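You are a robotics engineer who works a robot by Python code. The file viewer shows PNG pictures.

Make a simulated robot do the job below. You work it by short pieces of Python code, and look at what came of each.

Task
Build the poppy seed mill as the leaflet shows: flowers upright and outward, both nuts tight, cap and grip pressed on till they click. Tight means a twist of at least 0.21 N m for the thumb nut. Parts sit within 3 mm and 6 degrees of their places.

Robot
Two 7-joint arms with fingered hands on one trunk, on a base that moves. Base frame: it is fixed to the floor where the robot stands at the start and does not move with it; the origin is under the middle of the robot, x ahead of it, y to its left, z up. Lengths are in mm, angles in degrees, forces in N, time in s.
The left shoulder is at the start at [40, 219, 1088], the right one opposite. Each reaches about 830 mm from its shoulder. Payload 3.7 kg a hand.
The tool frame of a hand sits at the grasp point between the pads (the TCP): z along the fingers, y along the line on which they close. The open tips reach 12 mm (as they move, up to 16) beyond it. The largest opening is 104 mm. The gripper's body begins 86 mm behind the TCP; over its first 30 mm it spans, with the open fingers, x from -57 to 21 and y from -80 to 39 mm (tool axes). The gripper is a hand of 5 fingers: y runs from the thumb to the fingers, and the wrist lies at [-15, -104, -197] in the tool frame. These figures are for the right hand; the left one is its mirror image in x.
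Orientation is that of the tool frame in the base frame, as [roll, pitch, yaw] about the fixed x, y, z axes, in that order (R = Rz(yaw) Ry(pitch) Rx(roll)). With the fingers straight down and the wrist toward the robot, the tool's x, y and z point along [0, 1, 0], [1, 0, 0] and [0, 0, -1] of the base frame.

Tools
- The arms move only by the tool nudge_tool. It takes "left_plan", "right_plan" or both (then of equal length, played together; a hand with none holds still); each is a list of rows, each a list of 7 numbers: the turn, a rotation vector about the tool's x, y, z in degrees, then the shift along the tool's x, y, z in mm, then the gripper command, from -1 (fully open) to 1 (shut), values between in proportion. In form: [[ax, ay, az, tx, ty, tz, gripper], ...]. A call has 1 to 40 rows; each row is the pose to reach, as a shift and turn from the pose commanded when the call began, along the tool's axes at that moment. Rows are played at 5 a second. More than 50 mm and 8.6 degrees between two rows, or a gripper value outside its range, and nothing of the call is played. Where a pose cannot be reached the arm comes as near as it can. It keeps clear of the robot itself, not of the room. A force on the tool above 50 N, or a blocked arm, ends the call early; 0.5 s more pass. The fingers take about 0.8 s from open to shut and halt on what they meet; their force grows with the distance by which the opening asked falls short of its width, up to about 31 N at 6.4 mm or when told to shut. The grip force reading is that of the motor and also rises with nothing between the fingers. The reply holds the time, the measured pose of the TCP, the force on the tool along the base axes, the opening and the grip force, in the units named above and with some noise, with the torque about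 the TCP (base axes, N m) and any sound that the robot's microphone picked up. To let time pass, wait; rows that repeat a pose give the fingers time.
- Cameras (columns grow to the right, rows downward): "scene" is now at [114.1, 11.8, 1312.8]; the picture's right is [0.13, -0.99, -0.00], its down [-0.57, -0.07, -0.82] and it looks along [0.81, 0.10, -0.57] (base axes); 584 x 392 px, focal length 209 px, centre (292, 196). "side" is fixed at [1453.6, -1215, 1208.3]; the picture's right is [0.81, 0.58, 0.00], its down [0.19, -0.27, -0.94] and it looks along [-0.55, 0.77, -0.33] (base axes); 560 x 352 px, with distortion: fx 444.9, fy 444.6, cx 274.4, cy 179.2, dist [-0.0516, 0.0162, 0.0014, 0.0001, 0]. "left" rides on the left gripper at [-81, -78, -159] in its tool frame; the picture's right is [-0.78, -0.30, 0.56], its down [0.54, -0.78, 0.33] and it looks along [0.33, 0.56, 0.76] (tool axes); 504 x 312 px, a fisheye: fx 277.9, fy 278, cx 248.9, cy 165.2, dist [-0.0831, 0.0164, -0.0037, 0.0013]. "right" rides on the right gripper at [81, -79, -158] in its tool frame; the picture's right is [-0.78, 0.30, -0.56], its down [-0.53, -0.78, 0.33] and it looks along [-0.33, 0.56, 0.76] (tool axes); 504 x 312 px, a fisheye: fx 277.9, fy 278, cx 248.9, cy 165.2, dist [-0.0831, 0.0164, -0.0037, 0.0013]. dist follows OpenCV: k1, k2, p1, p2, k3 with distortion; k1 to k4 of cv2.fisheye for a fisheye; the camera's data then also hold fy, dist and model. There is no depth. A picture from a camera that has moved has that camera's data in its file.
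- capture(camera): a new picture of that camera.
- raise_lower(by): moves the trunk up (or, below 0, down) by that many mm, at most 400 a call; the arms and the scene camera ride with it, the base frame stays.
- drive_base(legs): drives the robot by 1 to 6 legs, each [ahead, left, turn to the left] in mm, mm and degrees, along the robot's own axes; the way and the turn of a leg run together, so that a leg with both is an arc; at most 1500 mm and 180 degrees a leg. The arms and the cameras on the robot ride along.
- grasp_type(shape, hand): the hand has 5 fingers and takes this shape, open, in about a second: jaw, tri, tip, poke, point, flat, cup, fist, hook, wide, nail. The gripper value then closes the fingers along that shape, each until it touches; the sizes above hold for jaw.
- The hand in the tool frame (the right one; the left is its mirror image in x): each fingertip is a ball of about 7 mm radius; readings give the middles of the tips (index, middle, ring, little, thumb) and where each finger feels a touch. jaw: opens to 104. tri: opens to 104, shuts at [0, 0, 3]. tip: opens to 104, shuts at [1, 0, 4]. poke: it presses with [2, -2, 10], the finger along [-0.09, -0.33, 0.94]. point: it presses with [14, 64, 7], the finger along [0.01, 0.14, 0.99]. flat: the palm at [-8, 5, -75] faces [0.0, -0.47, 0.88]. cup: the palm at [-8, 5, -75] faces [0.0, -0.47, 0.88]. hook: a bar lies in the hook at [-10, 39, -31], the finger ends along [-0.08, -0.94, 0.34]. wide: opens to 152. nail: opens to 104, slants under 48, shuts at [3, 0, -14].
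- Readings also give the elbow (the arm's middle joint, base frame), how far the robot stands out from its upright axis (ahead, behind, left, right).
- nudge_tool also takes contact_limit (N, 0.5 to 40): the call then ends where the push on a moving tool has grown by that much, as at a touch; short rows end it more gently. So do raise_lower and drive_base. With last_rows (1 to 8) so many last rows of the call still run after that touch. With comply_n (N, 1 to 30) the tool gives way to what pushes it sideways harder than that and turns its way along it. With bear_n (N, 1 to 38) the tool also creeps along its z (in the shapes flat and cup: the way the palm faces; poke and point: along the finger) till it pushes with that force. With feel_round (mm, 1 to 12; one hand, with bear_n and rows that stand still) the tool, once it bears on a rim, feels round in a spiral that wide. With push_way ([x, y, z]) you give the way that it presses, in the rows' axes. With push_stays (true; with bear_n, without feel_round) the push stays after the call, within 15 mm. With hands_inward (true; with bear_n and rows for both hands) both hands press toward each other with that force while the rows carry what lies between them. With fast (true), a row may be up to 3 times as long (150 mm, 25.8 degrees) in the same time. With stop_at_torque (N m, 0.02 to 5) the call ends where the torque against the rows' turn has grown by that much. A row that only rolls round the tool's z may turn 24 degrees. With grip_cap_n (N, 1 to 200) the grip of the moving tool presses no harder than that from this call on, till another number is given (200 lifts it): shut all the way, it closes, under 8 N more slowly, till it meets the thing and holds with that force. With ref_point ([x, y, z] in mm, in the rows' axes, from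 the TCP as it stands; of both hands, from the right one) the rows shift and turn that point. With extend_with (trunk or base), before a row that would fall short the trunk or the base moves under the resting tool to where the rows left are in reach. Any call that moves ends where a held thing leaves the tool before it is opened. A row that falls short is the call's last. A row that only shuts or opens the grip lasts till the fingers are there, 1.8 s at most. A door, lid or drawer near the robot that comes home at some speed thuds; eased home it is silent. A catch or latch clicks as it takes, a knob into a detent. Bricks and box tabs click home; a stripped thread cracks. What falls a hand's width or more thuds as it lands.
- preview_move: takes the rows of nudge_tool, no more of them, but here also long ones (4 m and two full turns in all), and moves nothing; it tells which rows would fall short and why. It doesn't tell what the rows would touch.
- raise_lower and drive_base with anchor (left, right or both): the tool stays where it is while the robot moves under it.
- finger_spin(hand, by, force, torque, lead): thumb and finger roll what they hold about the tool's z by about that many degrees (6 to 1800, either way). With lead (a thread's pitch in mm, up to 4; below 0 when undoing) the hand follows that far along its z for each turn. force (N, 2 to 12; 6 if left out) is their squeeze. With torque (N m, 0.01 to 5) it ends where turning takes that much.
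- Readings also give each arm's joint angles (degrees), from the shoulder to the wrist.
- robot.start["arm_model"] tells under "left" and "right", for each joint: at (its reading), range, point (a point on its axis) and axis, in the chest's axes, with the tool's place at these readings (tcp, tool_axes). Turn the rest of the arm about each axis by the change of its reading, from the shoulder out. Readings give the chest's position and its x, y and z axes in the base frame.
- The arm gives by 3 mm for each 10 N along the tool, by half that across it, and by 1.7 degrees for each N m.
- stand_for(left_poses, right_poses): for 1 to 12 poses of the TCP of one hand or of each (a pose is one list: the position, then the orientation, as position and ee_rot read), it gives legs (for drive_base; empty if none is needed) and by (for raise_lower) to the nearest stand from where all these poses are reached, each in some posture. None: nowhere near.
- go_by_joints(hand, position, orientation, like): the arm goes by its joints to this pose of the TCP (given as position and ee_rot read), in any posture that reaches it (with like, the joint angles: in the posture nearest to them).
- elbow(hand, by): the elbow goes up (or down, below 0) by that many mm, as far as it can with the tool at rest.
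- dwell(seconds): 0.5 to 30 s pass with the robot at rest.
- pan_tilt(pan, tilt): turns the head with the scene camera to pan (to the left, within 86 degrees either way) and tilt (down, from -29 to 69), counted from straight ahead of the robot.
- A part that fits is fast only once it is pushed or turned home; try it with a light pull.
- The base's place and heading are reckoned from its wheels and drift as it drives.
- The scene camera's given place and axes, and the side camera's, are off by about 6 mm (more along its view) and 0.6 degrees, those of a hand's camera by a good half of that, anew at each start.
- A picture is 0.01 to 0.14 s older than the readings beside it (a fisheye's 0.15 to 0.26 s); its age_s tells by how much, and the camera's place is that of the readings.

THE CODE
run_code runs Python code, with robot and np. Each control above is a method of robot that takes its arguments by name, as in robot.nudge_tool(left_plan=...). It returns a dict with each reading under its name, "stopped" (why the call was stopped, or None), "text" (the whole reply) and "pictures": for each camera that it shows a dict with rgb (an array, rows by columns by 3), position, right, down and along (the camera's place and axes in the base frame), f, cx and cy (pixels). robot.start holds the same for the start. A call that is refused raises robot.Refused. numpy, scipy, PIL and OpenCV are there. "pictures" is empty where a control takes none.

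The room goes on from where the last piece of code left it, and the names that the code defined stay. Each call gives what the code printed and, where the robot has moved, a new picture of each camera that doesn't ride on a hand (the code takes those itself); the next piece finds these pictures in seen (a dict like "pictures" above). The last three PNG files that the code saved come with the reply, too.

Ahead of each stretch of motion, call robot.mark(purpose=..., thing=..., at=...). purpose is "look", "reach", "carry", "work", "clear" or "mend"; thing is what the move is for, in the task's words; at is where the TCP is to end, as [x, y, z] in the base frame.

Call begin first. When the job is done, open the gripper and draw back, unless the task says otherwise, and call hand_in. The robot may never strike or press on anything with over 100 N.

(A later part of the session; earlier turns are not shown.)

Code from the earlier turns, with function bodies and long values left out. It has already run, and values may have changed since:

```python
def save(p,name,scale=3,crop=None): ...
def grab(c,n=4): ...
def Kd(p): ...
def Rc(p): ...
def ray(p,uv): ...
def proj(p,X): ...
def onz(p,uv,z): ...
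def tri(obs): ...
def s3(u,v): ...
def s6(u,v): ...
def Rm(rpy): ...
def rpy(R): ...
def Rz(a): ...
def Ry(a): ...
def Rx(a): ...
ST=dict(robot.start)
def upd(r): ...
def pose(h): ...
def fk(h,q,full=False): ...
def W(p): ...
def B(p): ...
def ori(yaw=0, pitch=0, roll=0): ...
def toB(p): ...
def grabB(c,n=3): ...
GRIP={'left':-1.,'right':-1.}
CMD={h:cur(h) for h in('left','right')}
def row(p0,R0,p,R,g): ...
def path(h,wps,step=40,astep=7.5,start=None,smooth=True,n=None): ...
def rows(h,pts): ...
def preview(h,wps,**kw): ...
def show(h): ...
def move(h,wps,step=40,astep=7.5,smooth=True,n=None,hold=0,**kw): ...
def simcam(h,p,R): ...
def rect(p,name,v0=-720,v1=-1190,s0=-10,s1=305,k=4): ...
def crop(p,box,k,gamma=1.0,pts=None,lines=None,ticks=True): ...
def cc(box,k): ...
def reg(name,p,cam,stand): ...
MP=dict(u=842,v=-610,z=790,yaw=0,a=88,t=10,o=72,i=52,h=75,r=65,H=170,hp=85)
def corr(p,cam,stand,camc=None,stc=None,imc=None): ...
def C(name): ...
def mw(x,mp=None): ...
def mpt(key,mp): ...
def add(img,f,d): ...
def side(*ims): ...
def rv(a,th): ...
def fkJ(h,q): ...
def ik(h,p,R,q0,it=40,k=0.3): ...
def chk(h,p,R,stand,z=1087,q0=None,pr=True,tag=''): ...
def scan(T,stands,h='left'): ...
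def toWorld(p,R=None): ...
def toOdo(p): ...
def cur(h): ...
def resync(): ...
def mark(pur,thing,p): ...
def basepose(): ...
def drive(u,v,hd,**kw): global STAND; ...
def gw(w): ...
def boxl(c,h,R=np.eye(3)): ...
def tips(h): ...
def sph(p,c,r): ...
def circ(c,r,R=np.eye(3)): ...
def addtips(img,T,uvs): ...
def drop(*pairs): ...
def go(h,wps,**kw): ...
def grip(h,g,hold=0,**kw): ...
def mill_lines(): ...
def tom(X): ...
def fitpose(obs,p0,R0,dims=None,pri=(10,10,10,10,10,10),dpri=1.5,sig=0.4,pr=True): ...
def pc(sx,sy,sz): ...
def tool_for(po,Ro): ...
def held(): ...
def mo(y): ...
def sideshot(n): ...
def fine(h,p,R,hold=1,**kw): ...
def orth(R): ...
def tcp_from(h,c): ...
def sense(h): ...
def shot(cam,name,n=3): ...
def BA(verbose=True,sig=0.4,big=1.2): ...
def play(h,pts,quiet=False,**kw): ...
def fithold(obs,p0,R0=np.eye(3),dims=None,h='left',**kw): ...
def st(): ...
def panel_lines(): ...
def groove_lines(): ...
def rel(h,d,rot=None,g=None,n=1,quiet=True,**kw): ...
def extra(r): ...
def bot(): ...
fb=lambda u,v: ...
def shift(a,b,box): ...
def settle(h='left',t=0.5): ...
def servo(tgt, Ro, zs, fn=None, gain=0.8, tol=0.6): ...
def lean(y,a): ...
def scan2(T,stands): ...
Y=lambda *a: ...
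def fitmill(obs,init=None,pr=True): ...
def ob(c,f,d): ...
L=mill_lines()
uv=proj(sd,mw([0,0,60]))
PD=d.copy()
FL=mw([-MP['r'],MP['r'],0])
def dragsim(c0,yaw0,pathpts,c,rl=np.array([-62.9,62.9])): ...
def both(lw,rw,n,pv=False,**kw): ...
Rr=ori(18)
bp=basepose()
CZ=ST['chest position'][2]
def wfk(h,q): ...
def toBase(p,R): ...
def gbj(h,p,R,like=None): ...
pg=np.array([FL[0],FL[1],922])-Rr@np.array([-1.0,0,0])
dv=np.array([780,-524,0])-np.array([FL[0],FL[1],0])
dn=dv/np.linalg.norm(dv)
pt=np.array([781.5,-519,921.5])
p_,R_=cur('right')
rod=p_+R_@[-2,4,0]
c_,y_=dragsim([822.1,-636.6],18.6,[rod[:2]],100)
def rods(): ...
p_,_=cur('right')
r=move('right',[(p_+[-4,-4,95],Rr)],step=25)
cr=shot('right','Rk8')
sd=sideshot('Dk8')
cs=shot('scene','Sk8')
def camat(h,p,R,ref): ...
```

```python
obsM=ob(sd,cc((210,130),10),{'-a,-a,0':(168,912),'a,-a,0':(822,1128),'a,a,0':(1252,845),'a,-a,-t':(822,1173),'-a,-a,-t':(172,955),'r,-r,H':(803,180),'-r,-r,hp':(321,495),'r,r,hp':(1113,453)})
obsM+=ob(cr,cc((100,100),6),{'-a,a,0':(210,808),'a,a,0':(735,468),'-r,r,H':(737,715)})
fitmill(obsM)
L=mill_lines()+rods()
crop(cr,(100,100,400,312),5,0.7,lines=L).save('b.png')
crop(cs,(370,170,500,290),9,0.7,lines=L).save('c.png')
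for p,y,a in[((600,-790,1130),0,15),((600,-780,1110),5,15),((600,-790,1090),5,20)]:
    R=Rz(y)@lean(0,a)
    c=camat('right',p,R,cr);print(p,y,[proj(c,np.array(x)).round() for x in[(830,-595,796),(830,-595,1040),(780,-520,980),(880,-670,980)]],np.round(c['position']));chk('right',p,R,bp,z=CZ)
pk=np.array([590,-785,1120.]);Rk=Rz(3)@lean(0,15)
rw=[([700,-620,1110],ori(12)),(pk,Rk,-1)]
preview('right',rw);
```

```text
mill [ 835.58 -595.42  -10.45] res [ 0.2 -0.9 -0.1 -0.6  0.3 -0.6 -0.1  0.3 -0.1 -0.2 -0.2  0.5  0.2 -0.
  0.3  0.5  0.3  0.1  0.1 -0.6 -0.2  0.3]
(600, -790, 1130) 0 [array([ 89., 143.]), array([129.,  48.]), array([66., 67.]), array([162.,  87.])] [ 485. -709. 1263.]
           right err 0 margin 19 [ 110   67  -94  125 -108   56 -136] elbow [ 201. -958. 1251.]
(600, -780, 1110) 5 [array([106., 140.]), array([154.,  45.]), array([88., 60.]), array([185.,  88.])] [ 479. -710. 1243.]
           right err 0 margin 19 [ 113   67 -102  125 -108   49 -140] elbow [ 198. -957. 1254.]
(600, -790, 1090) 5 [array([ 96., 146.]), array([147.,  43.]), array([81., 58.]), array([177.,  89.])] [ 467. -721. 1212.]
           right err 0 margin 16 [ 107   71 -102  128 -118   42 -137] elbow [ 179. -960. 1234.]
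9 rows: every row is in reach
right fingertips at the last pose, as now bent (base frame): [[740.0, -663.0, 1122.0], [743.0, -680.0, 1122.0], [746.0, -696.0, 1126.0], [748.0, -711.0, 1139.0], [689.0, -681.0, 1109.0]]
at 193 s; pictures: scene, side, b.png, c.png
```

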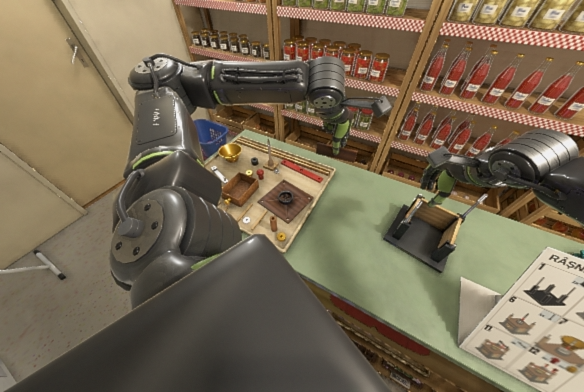

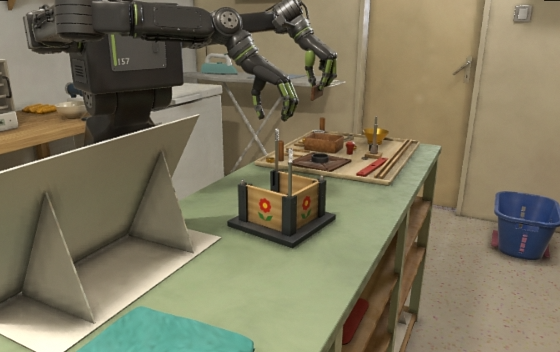

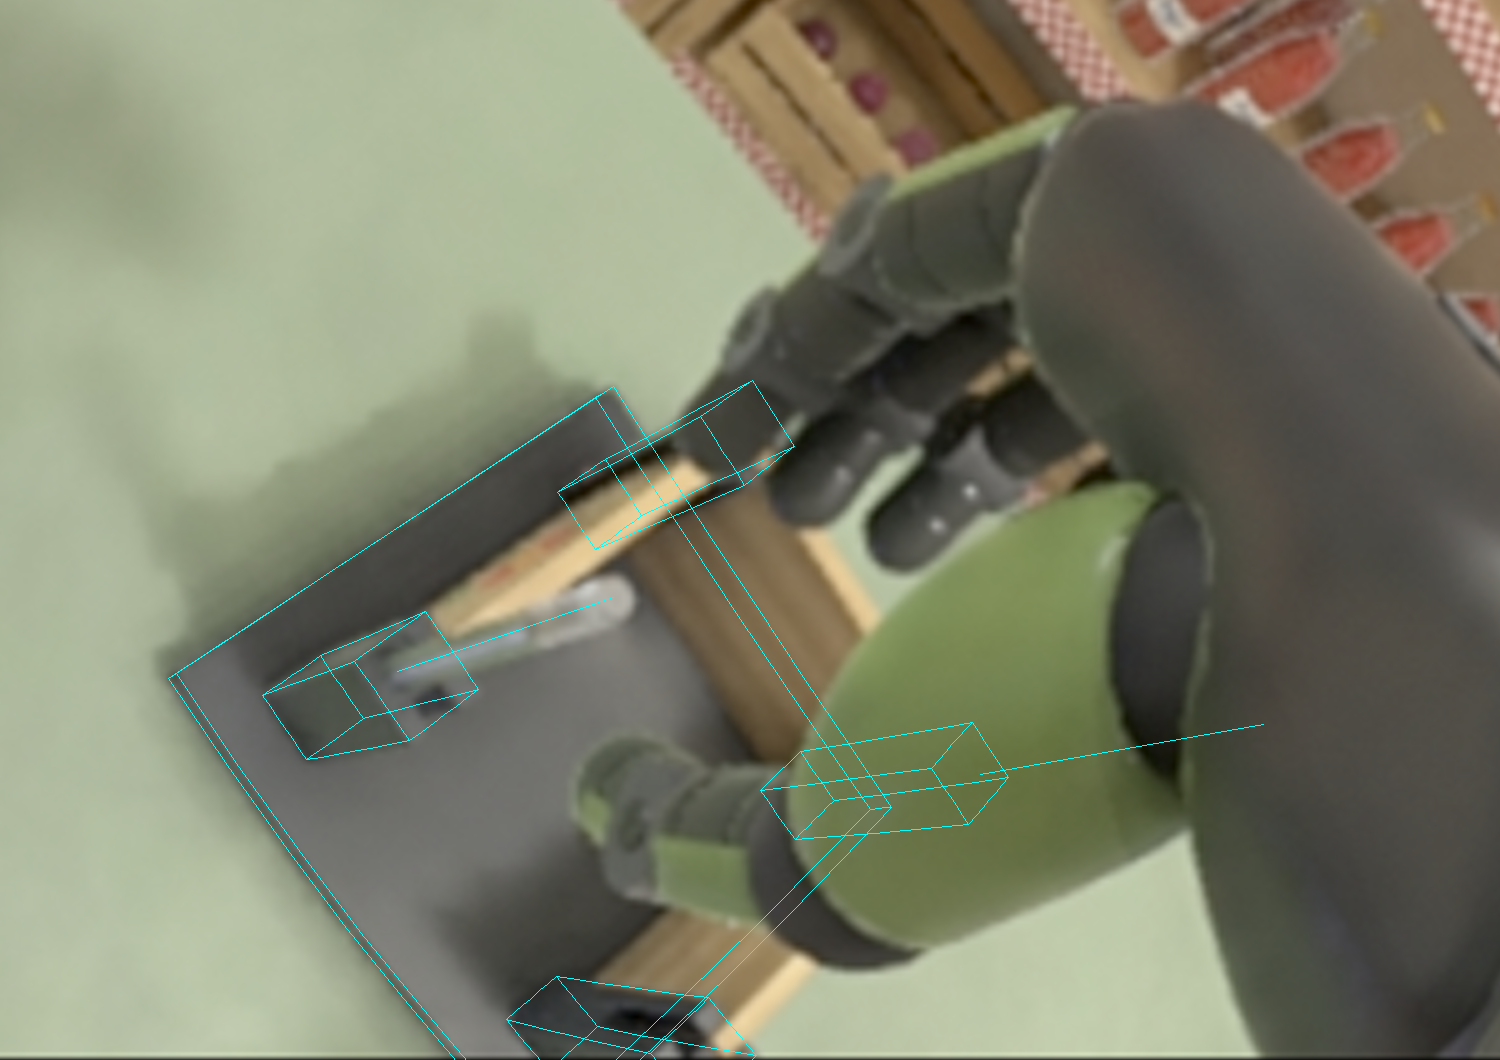

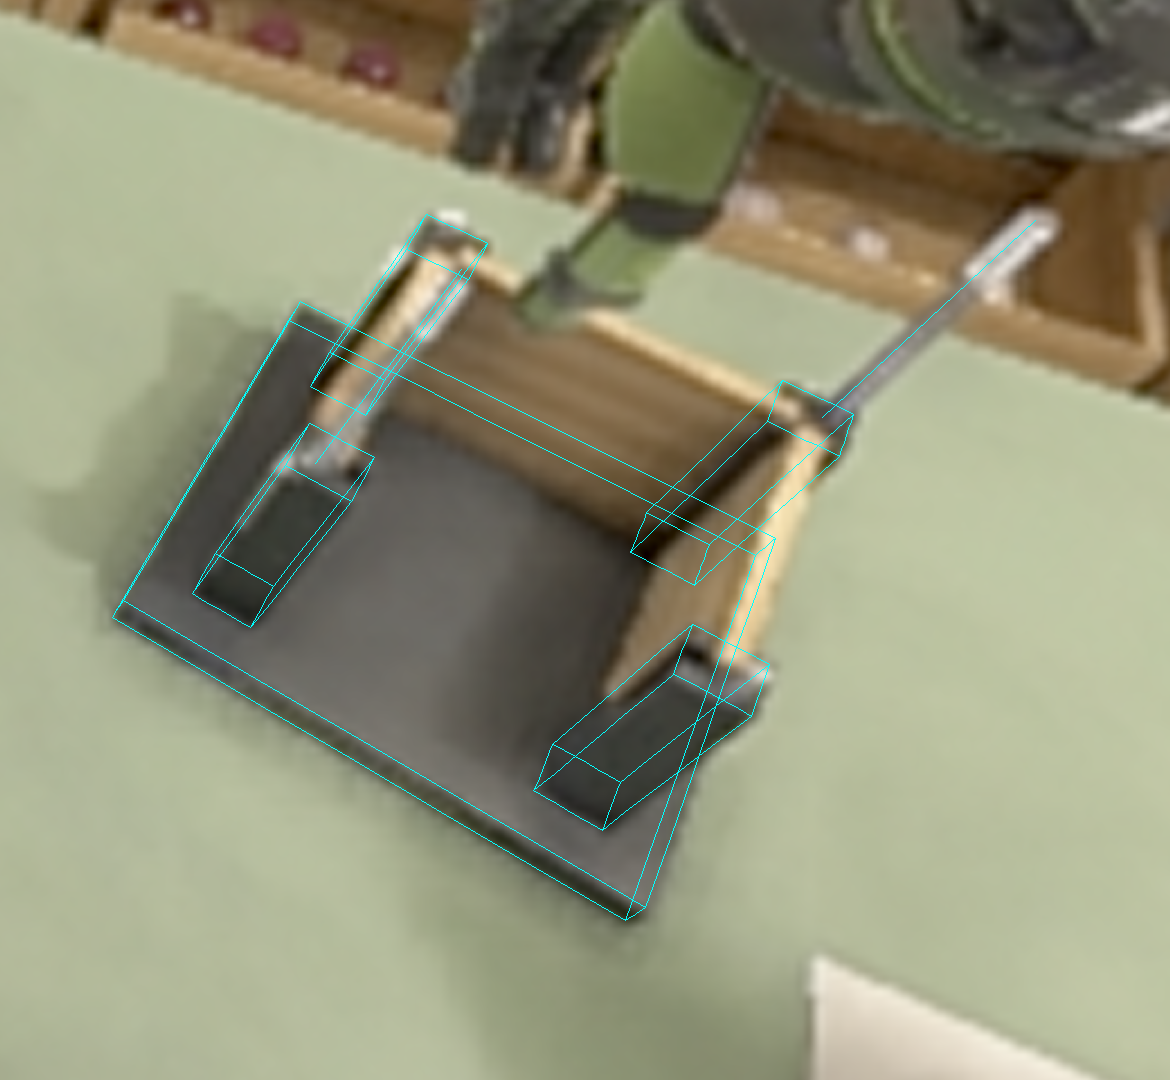

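```python
resync()
pr_,Rl=tool_for(mw([-60,-6,185.9+18+34]),mo(0))
print(pr_)
pl=[(CMD['left'][0],CMD['left'][1],1.0)]*2+path('left',[(pr_+[0,60,12],Rl),(pr_,Rl)],n=10)
pq=path('right',rw,n=10);pq+=[pq[-1]]*2
print(robot.preview_move(left_plan=rows('left',pl),right_plan=rows('right',pq))['text'][:300])
def play2(pl,pq,**kw):
    r=upd(robot.nudge_tool(left_plan=rows('left',pl),right_plan=rows('right',pq),**kw))
    for h,pts in(('left',pl),('right',pq)):
        sense(h);GRIP[h]=pts[-1][2]
        CMD[h]=cur(h) if (r['stopped'] or np.linalg.norm(cur(h)[0]-pts[-1][0])>10) else (pts[-1][0],pts[-1][1]);show(h)
    extra(r);return r
mark('carry','front rail',pr_)
r=play2(pl,pq);print(ST['left_fingertips'])
settle();cl=shot('left','Lk9');cr=shot('right','Rk9');sd=sideshot('Dk9')
LL=mill_lines()+rods()+groove_lines()+[(l,(255,255,0)) for l in panel_lines()]
crop(cl,(180,60,460,312),6,0.7,lines=LL).save('a.png')
side(crop(cr,(20,20,180,200),6,0.7,lines=LL),crop(sd,(215,90,345,255),7,0.7,lines=LL)).save('b.png')
```

```text
[ 782.25148956 -591.68453228 1030.26781398]
every row is in reach
left fingertips at the last pose, as now bent (base frame): [[875.0, -461.0, 1024.0], [875.0, -442.0, 1029.0], [870.0, -426.0, 1093.0], [871.0, -414.0, 1100.0], [857.0, -454.0, 1024.0]]
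right fingertips at the last pose, as now bent (base frame): [[738.0, -663.0, 1123.0], [742.
left t 196.5 pos [ 783.  -591.6 1025.9] err [ 0.8  0.1 -4.4] rot err [ 0.1 -0.1  0.2] F [ 0.4  0.1 -0.4] T [ 0.02 -0.02 -0.01] w 2.3 gf 12.0 q [103.2, 23.5, -103.0, 94.5, 62.5, -74.4, 82.6]
right t 196.5 pos [ 585.9 -781.3 1119.8] err [-4.1  3.7 -0.2] rot err [-0.1  0.2  0. ] F [ 0.4  1.1 -0.7] T [ 0.01 -0.02  0.  ] w 95.6 gf 0.0 q [109.2, 69.2, -92.8, 127.7, -107.1, 55.4, -138.7]
[[-9.2, 3.6, 3.7], [8.8, 1.1, -1.4], [25.2, -3.7, -65.3], [37.0, -5.4, -70.1], [-4.8, -15.4, 4.4]]
at 198 s; pictures: scene, side, a.png, b.png
```

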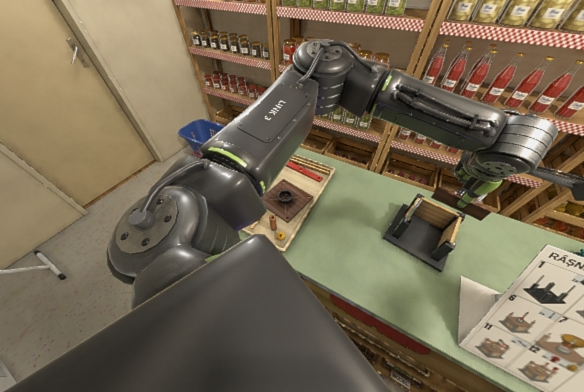

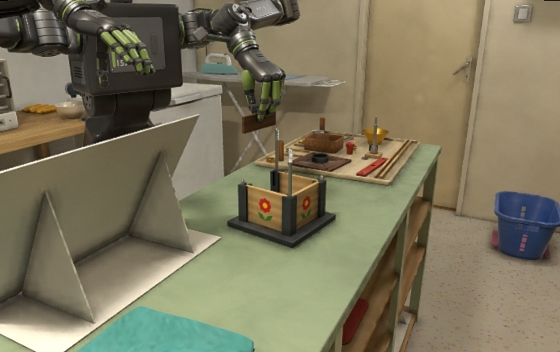

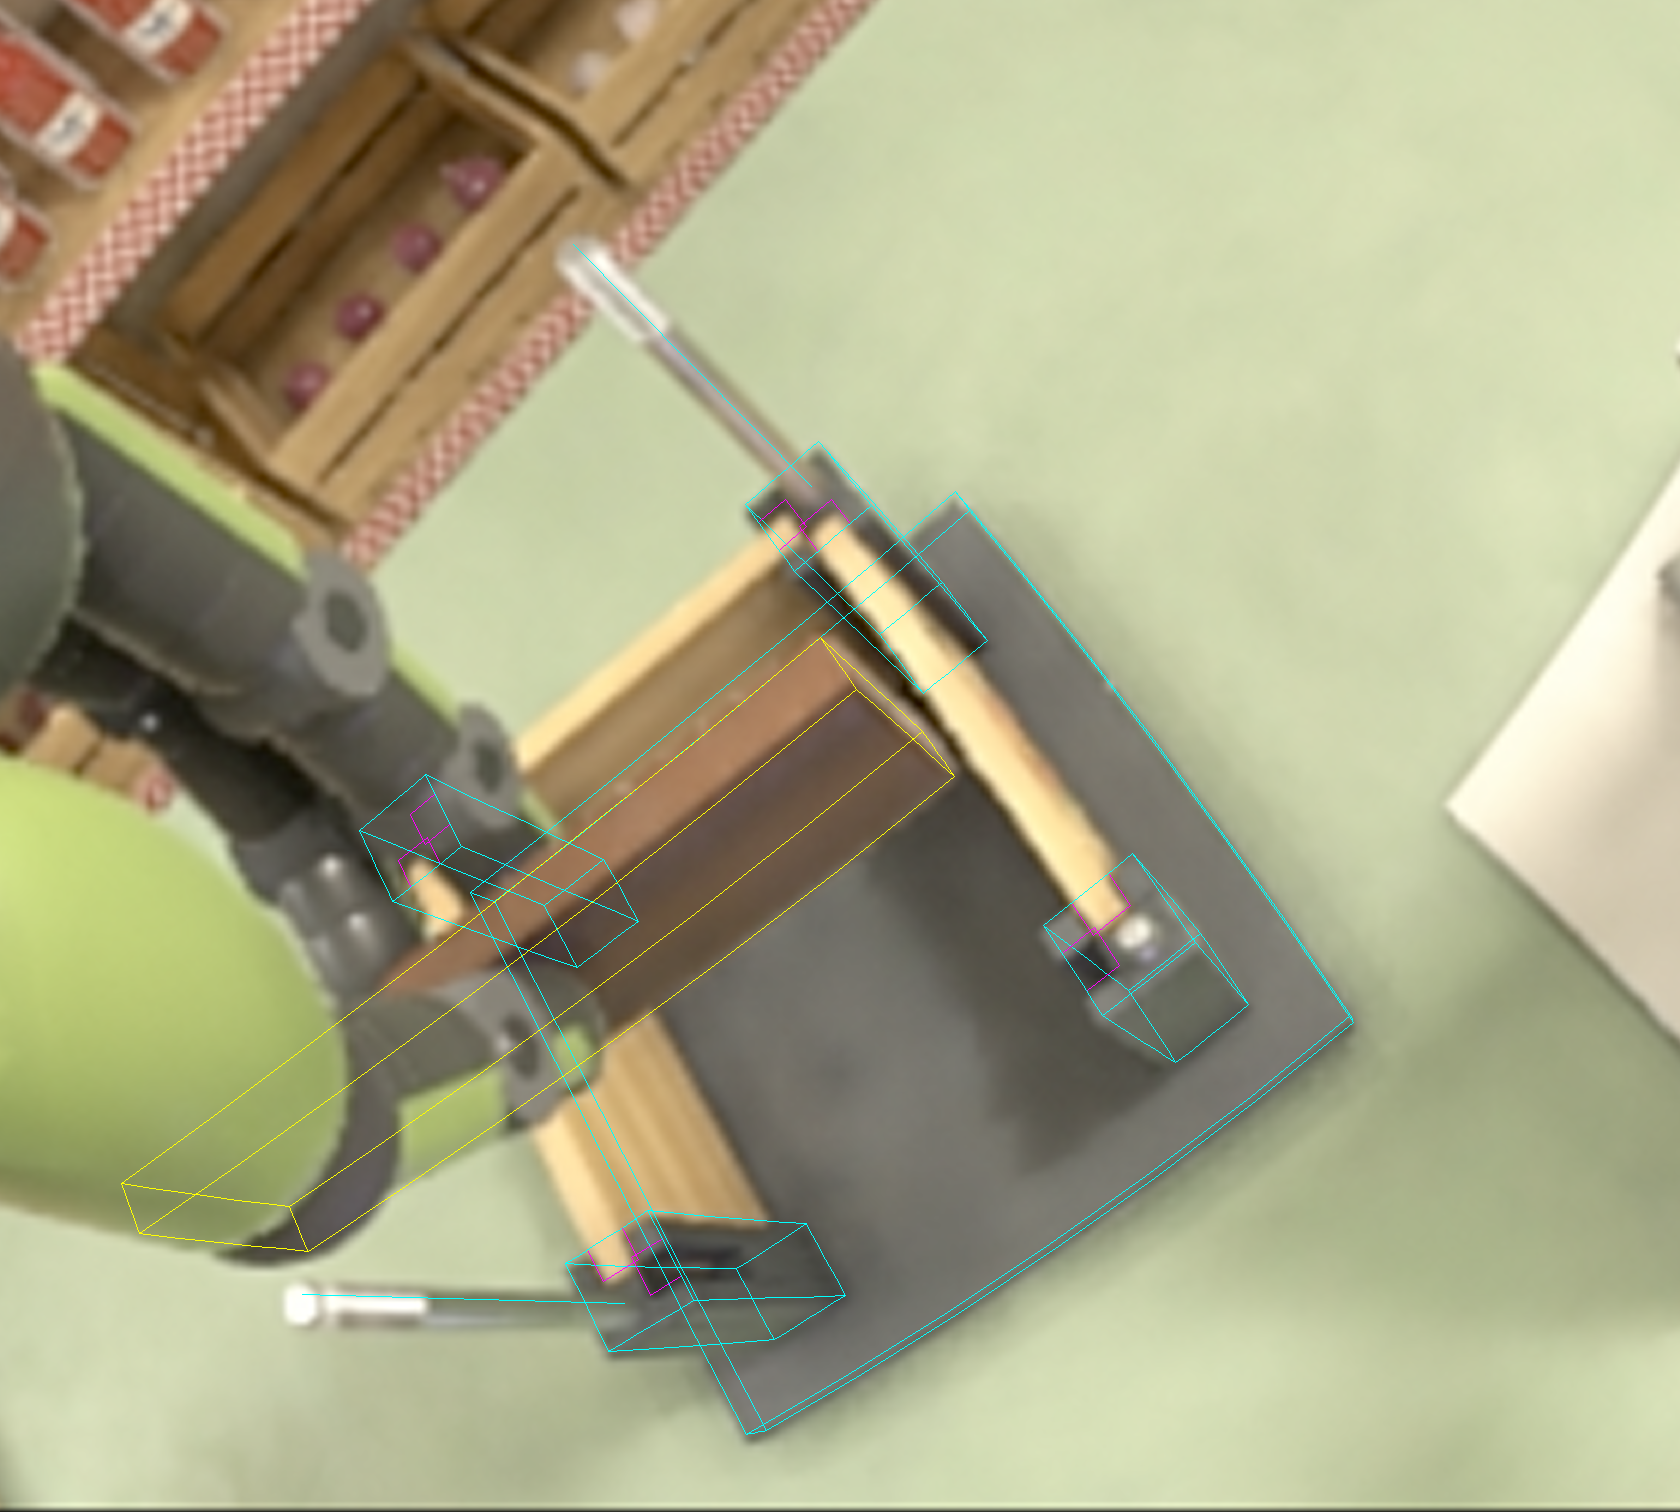

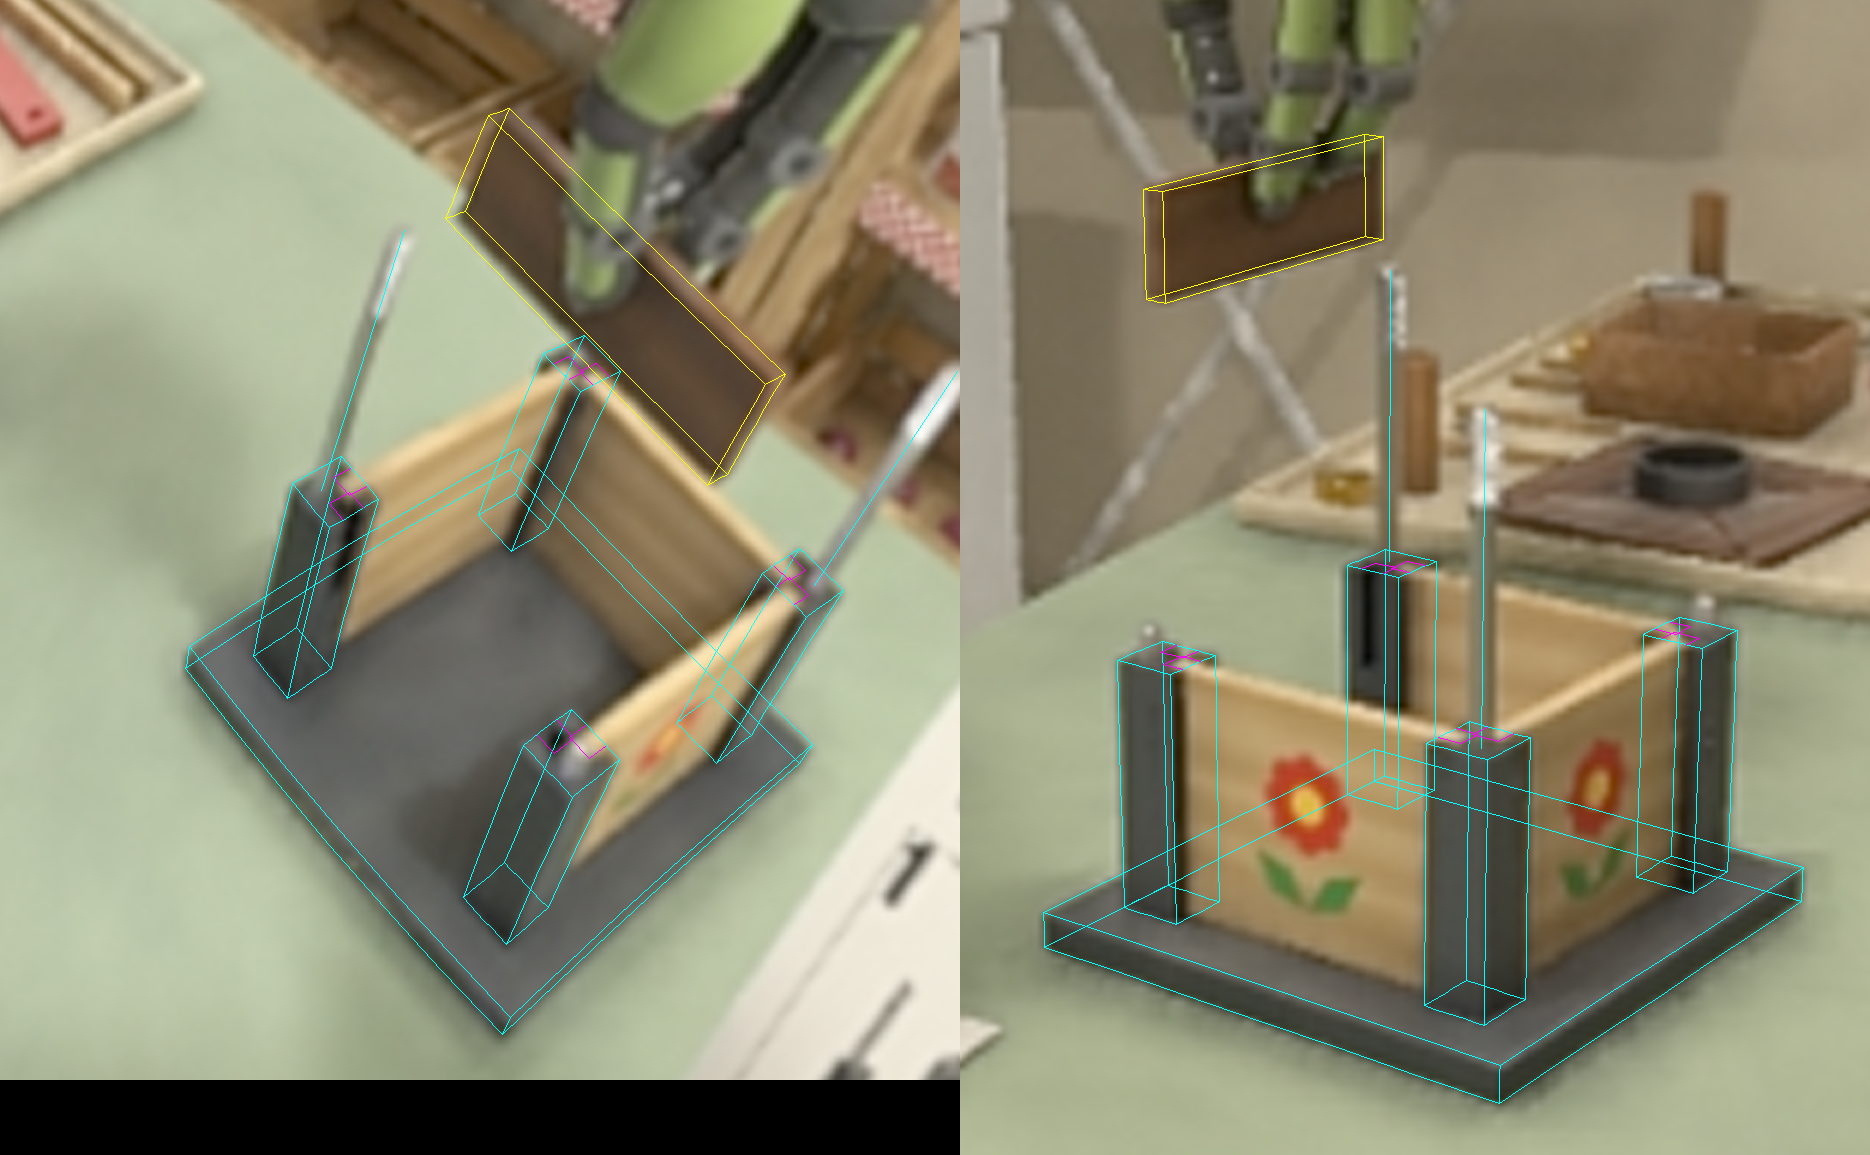

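```python
obsL=ob(cl,cc((180,60),6),{'a,-a,0':(957,495),'-a,-a,0':(1355,1024),'-a,a,0':(749,1438),'-r,r,H':(300,1304),'r,-r,H':(581,254),'-r,-r,hp':(1135,932)})
fitmill(obsL+obsM)
resync();st()
pr_,Rl=tool_for(mw([-60,-2.5,102+PD[2]]),mo(0))
mark('carry','front rail',pr_-[0,0,50])
r=move('left',[(pr_,Rl)],step=15,contact_limit=3)
settle();st();cl=shot('left','Lk10');cr=shot('right','Rk10');sd=sideshot('Dk10')
def look3(bl,br,bs,kl=7,kr=7,ks=8,extra_=[],gam=0.7,hl=True):
    LL=mill_lines()+rods()+groove_lines()+([(l,(255,255,0)) for l in panel_lines()] if hl else [])+extra_
    crop(cl,bl,kl,gam,lines=LL).save('a.png')
    side(crop(cr,br,kr,gam,lines=LL),crop(sd,bs,ks,gam,lines=LL)).save('b.png')
look3((200,130,400,312),(50,50,160,170),(230,130,330,230),8,9,9)
```

```text
mill [ 834.79 -595.04  -10.6 ] res [ 0.2 -0.1 -0.6 -0.6 -0.5 -0.1  0.4 -0.7 -0.9 -1.  -0.5  0.  -0.1 -1.1
 -0.5 -0.8  0.  -0.7 -0.6  0.2 -0.3 -0.4 -0.6  0.4 -0.1 -0.2  0.   0.4
 -0.2  0.  -0.1 -0.5 -1.   0.4]
top [-58.5  -6.6 233.6] bottom [-58.4  -6.5 199.7] yaw -10.3
left t 202.5 pos [ 782.  -587.9  928.4] err [-0.1 -0.2  0.1] rot err [ 0.2 -0.1 -0.1] F [ 0.1 -0.1  0.4] T [-0.01  0.   -0.01] w 2.3 gf 12.7 q [93.9, 22.8, -108.8, 93.9, 51.6, -68.1, 89.3]
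top [-59.9  -2.6 136.2] bottom [-59.9  -2.5 102.3] yaw -10.7
at 204 s; pictures: scene, side, a.png, b.png
```

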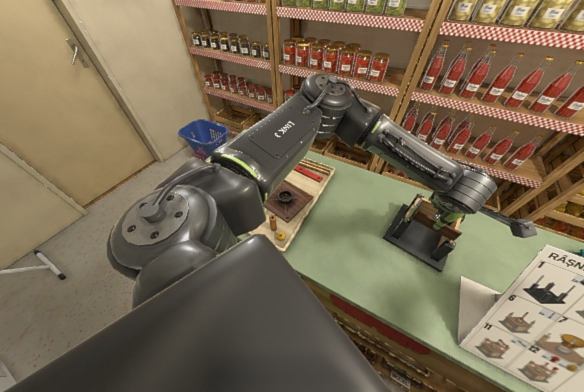

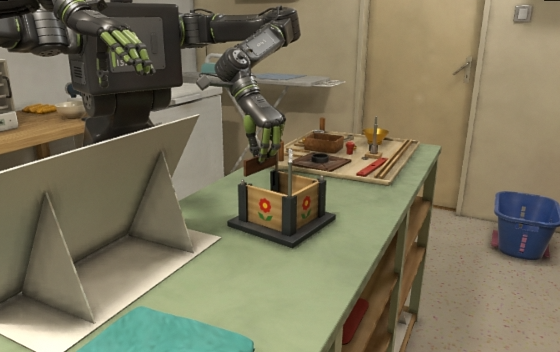

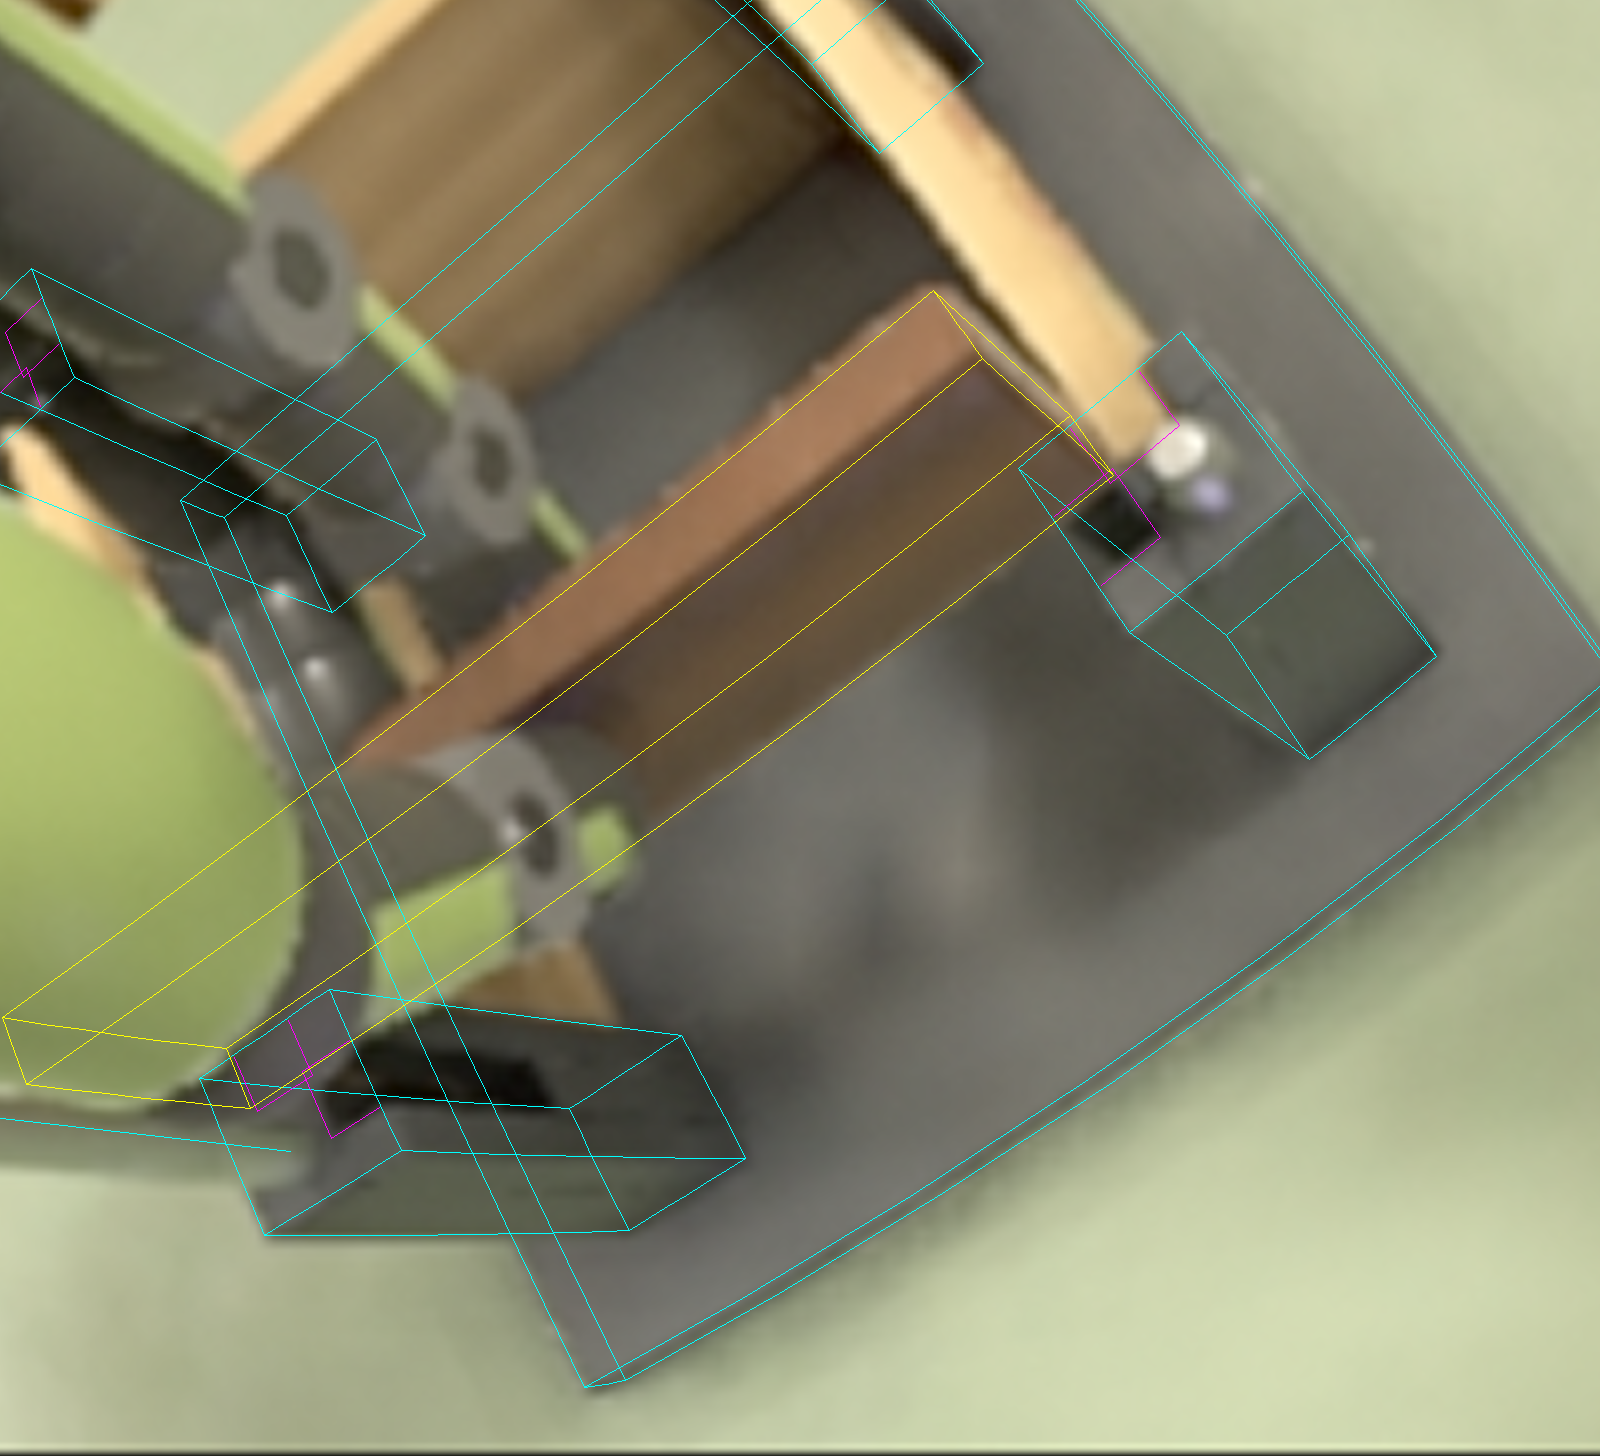

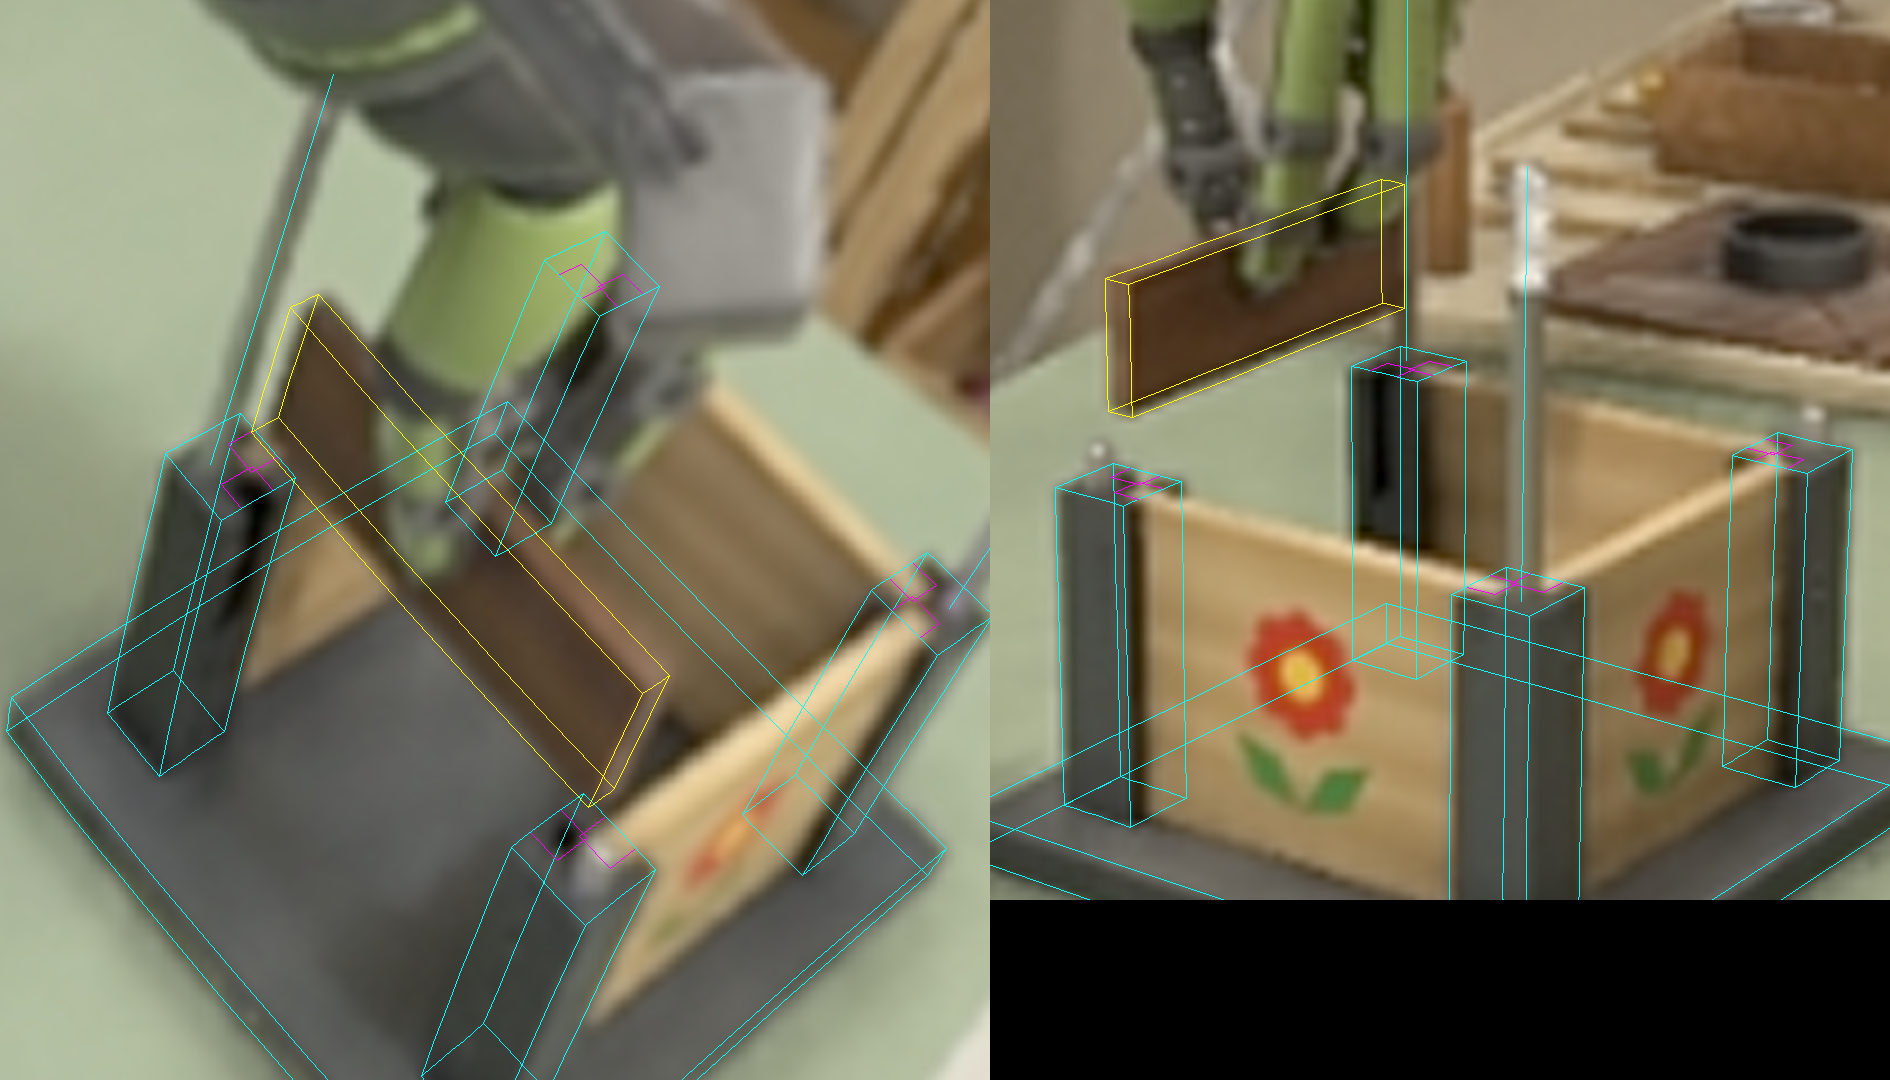

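```python
servo([-60.0,0.0],mo(0),[95,90,87])
r=rel('left',[0,0,-10],n=5,contact_limit=2.5,quiet=False);st()
settle();cl=shot('left','Lk11');cr=shot('right','Rk11');sd=sideshot('Dk11')
look3((200,130,400,312),(50,50,160,170),(230,130,330,230),8,9,9)
```

```text
foot [-59.2   1.5  95.7] tilt [-0.4  0.1 -0.2]
  foot [-60.3  -0.9  89. ] tilt [ 0.2  0.2 -0.2]
  foot [-59.1  -0.1  88. ] tilt [-0.2 -0.2  0.4]
left t 210.2 pos [ 783.3 -583.2  907.1] err [0. 0. 0.] rot err [0. 0. 0.] F [0.8 2.4 1.7] T [-0.04  0.01  0.02] w 2.3 gf 12.2 q [91.1, 22.8, -110.2, 93.4, 48.2, -66.5, 91.9]
  | stopped in row 5 (left hand): the force on the tool changed by as much as was asked; the commanded pose now lies on the row's line, as far along as the tool got
top [-59.6   2.2 114.7] bottom [-59.5   2.   80.8] yaw -10.2
at 212 s; pictures: scene, side, a.png, b.png
```

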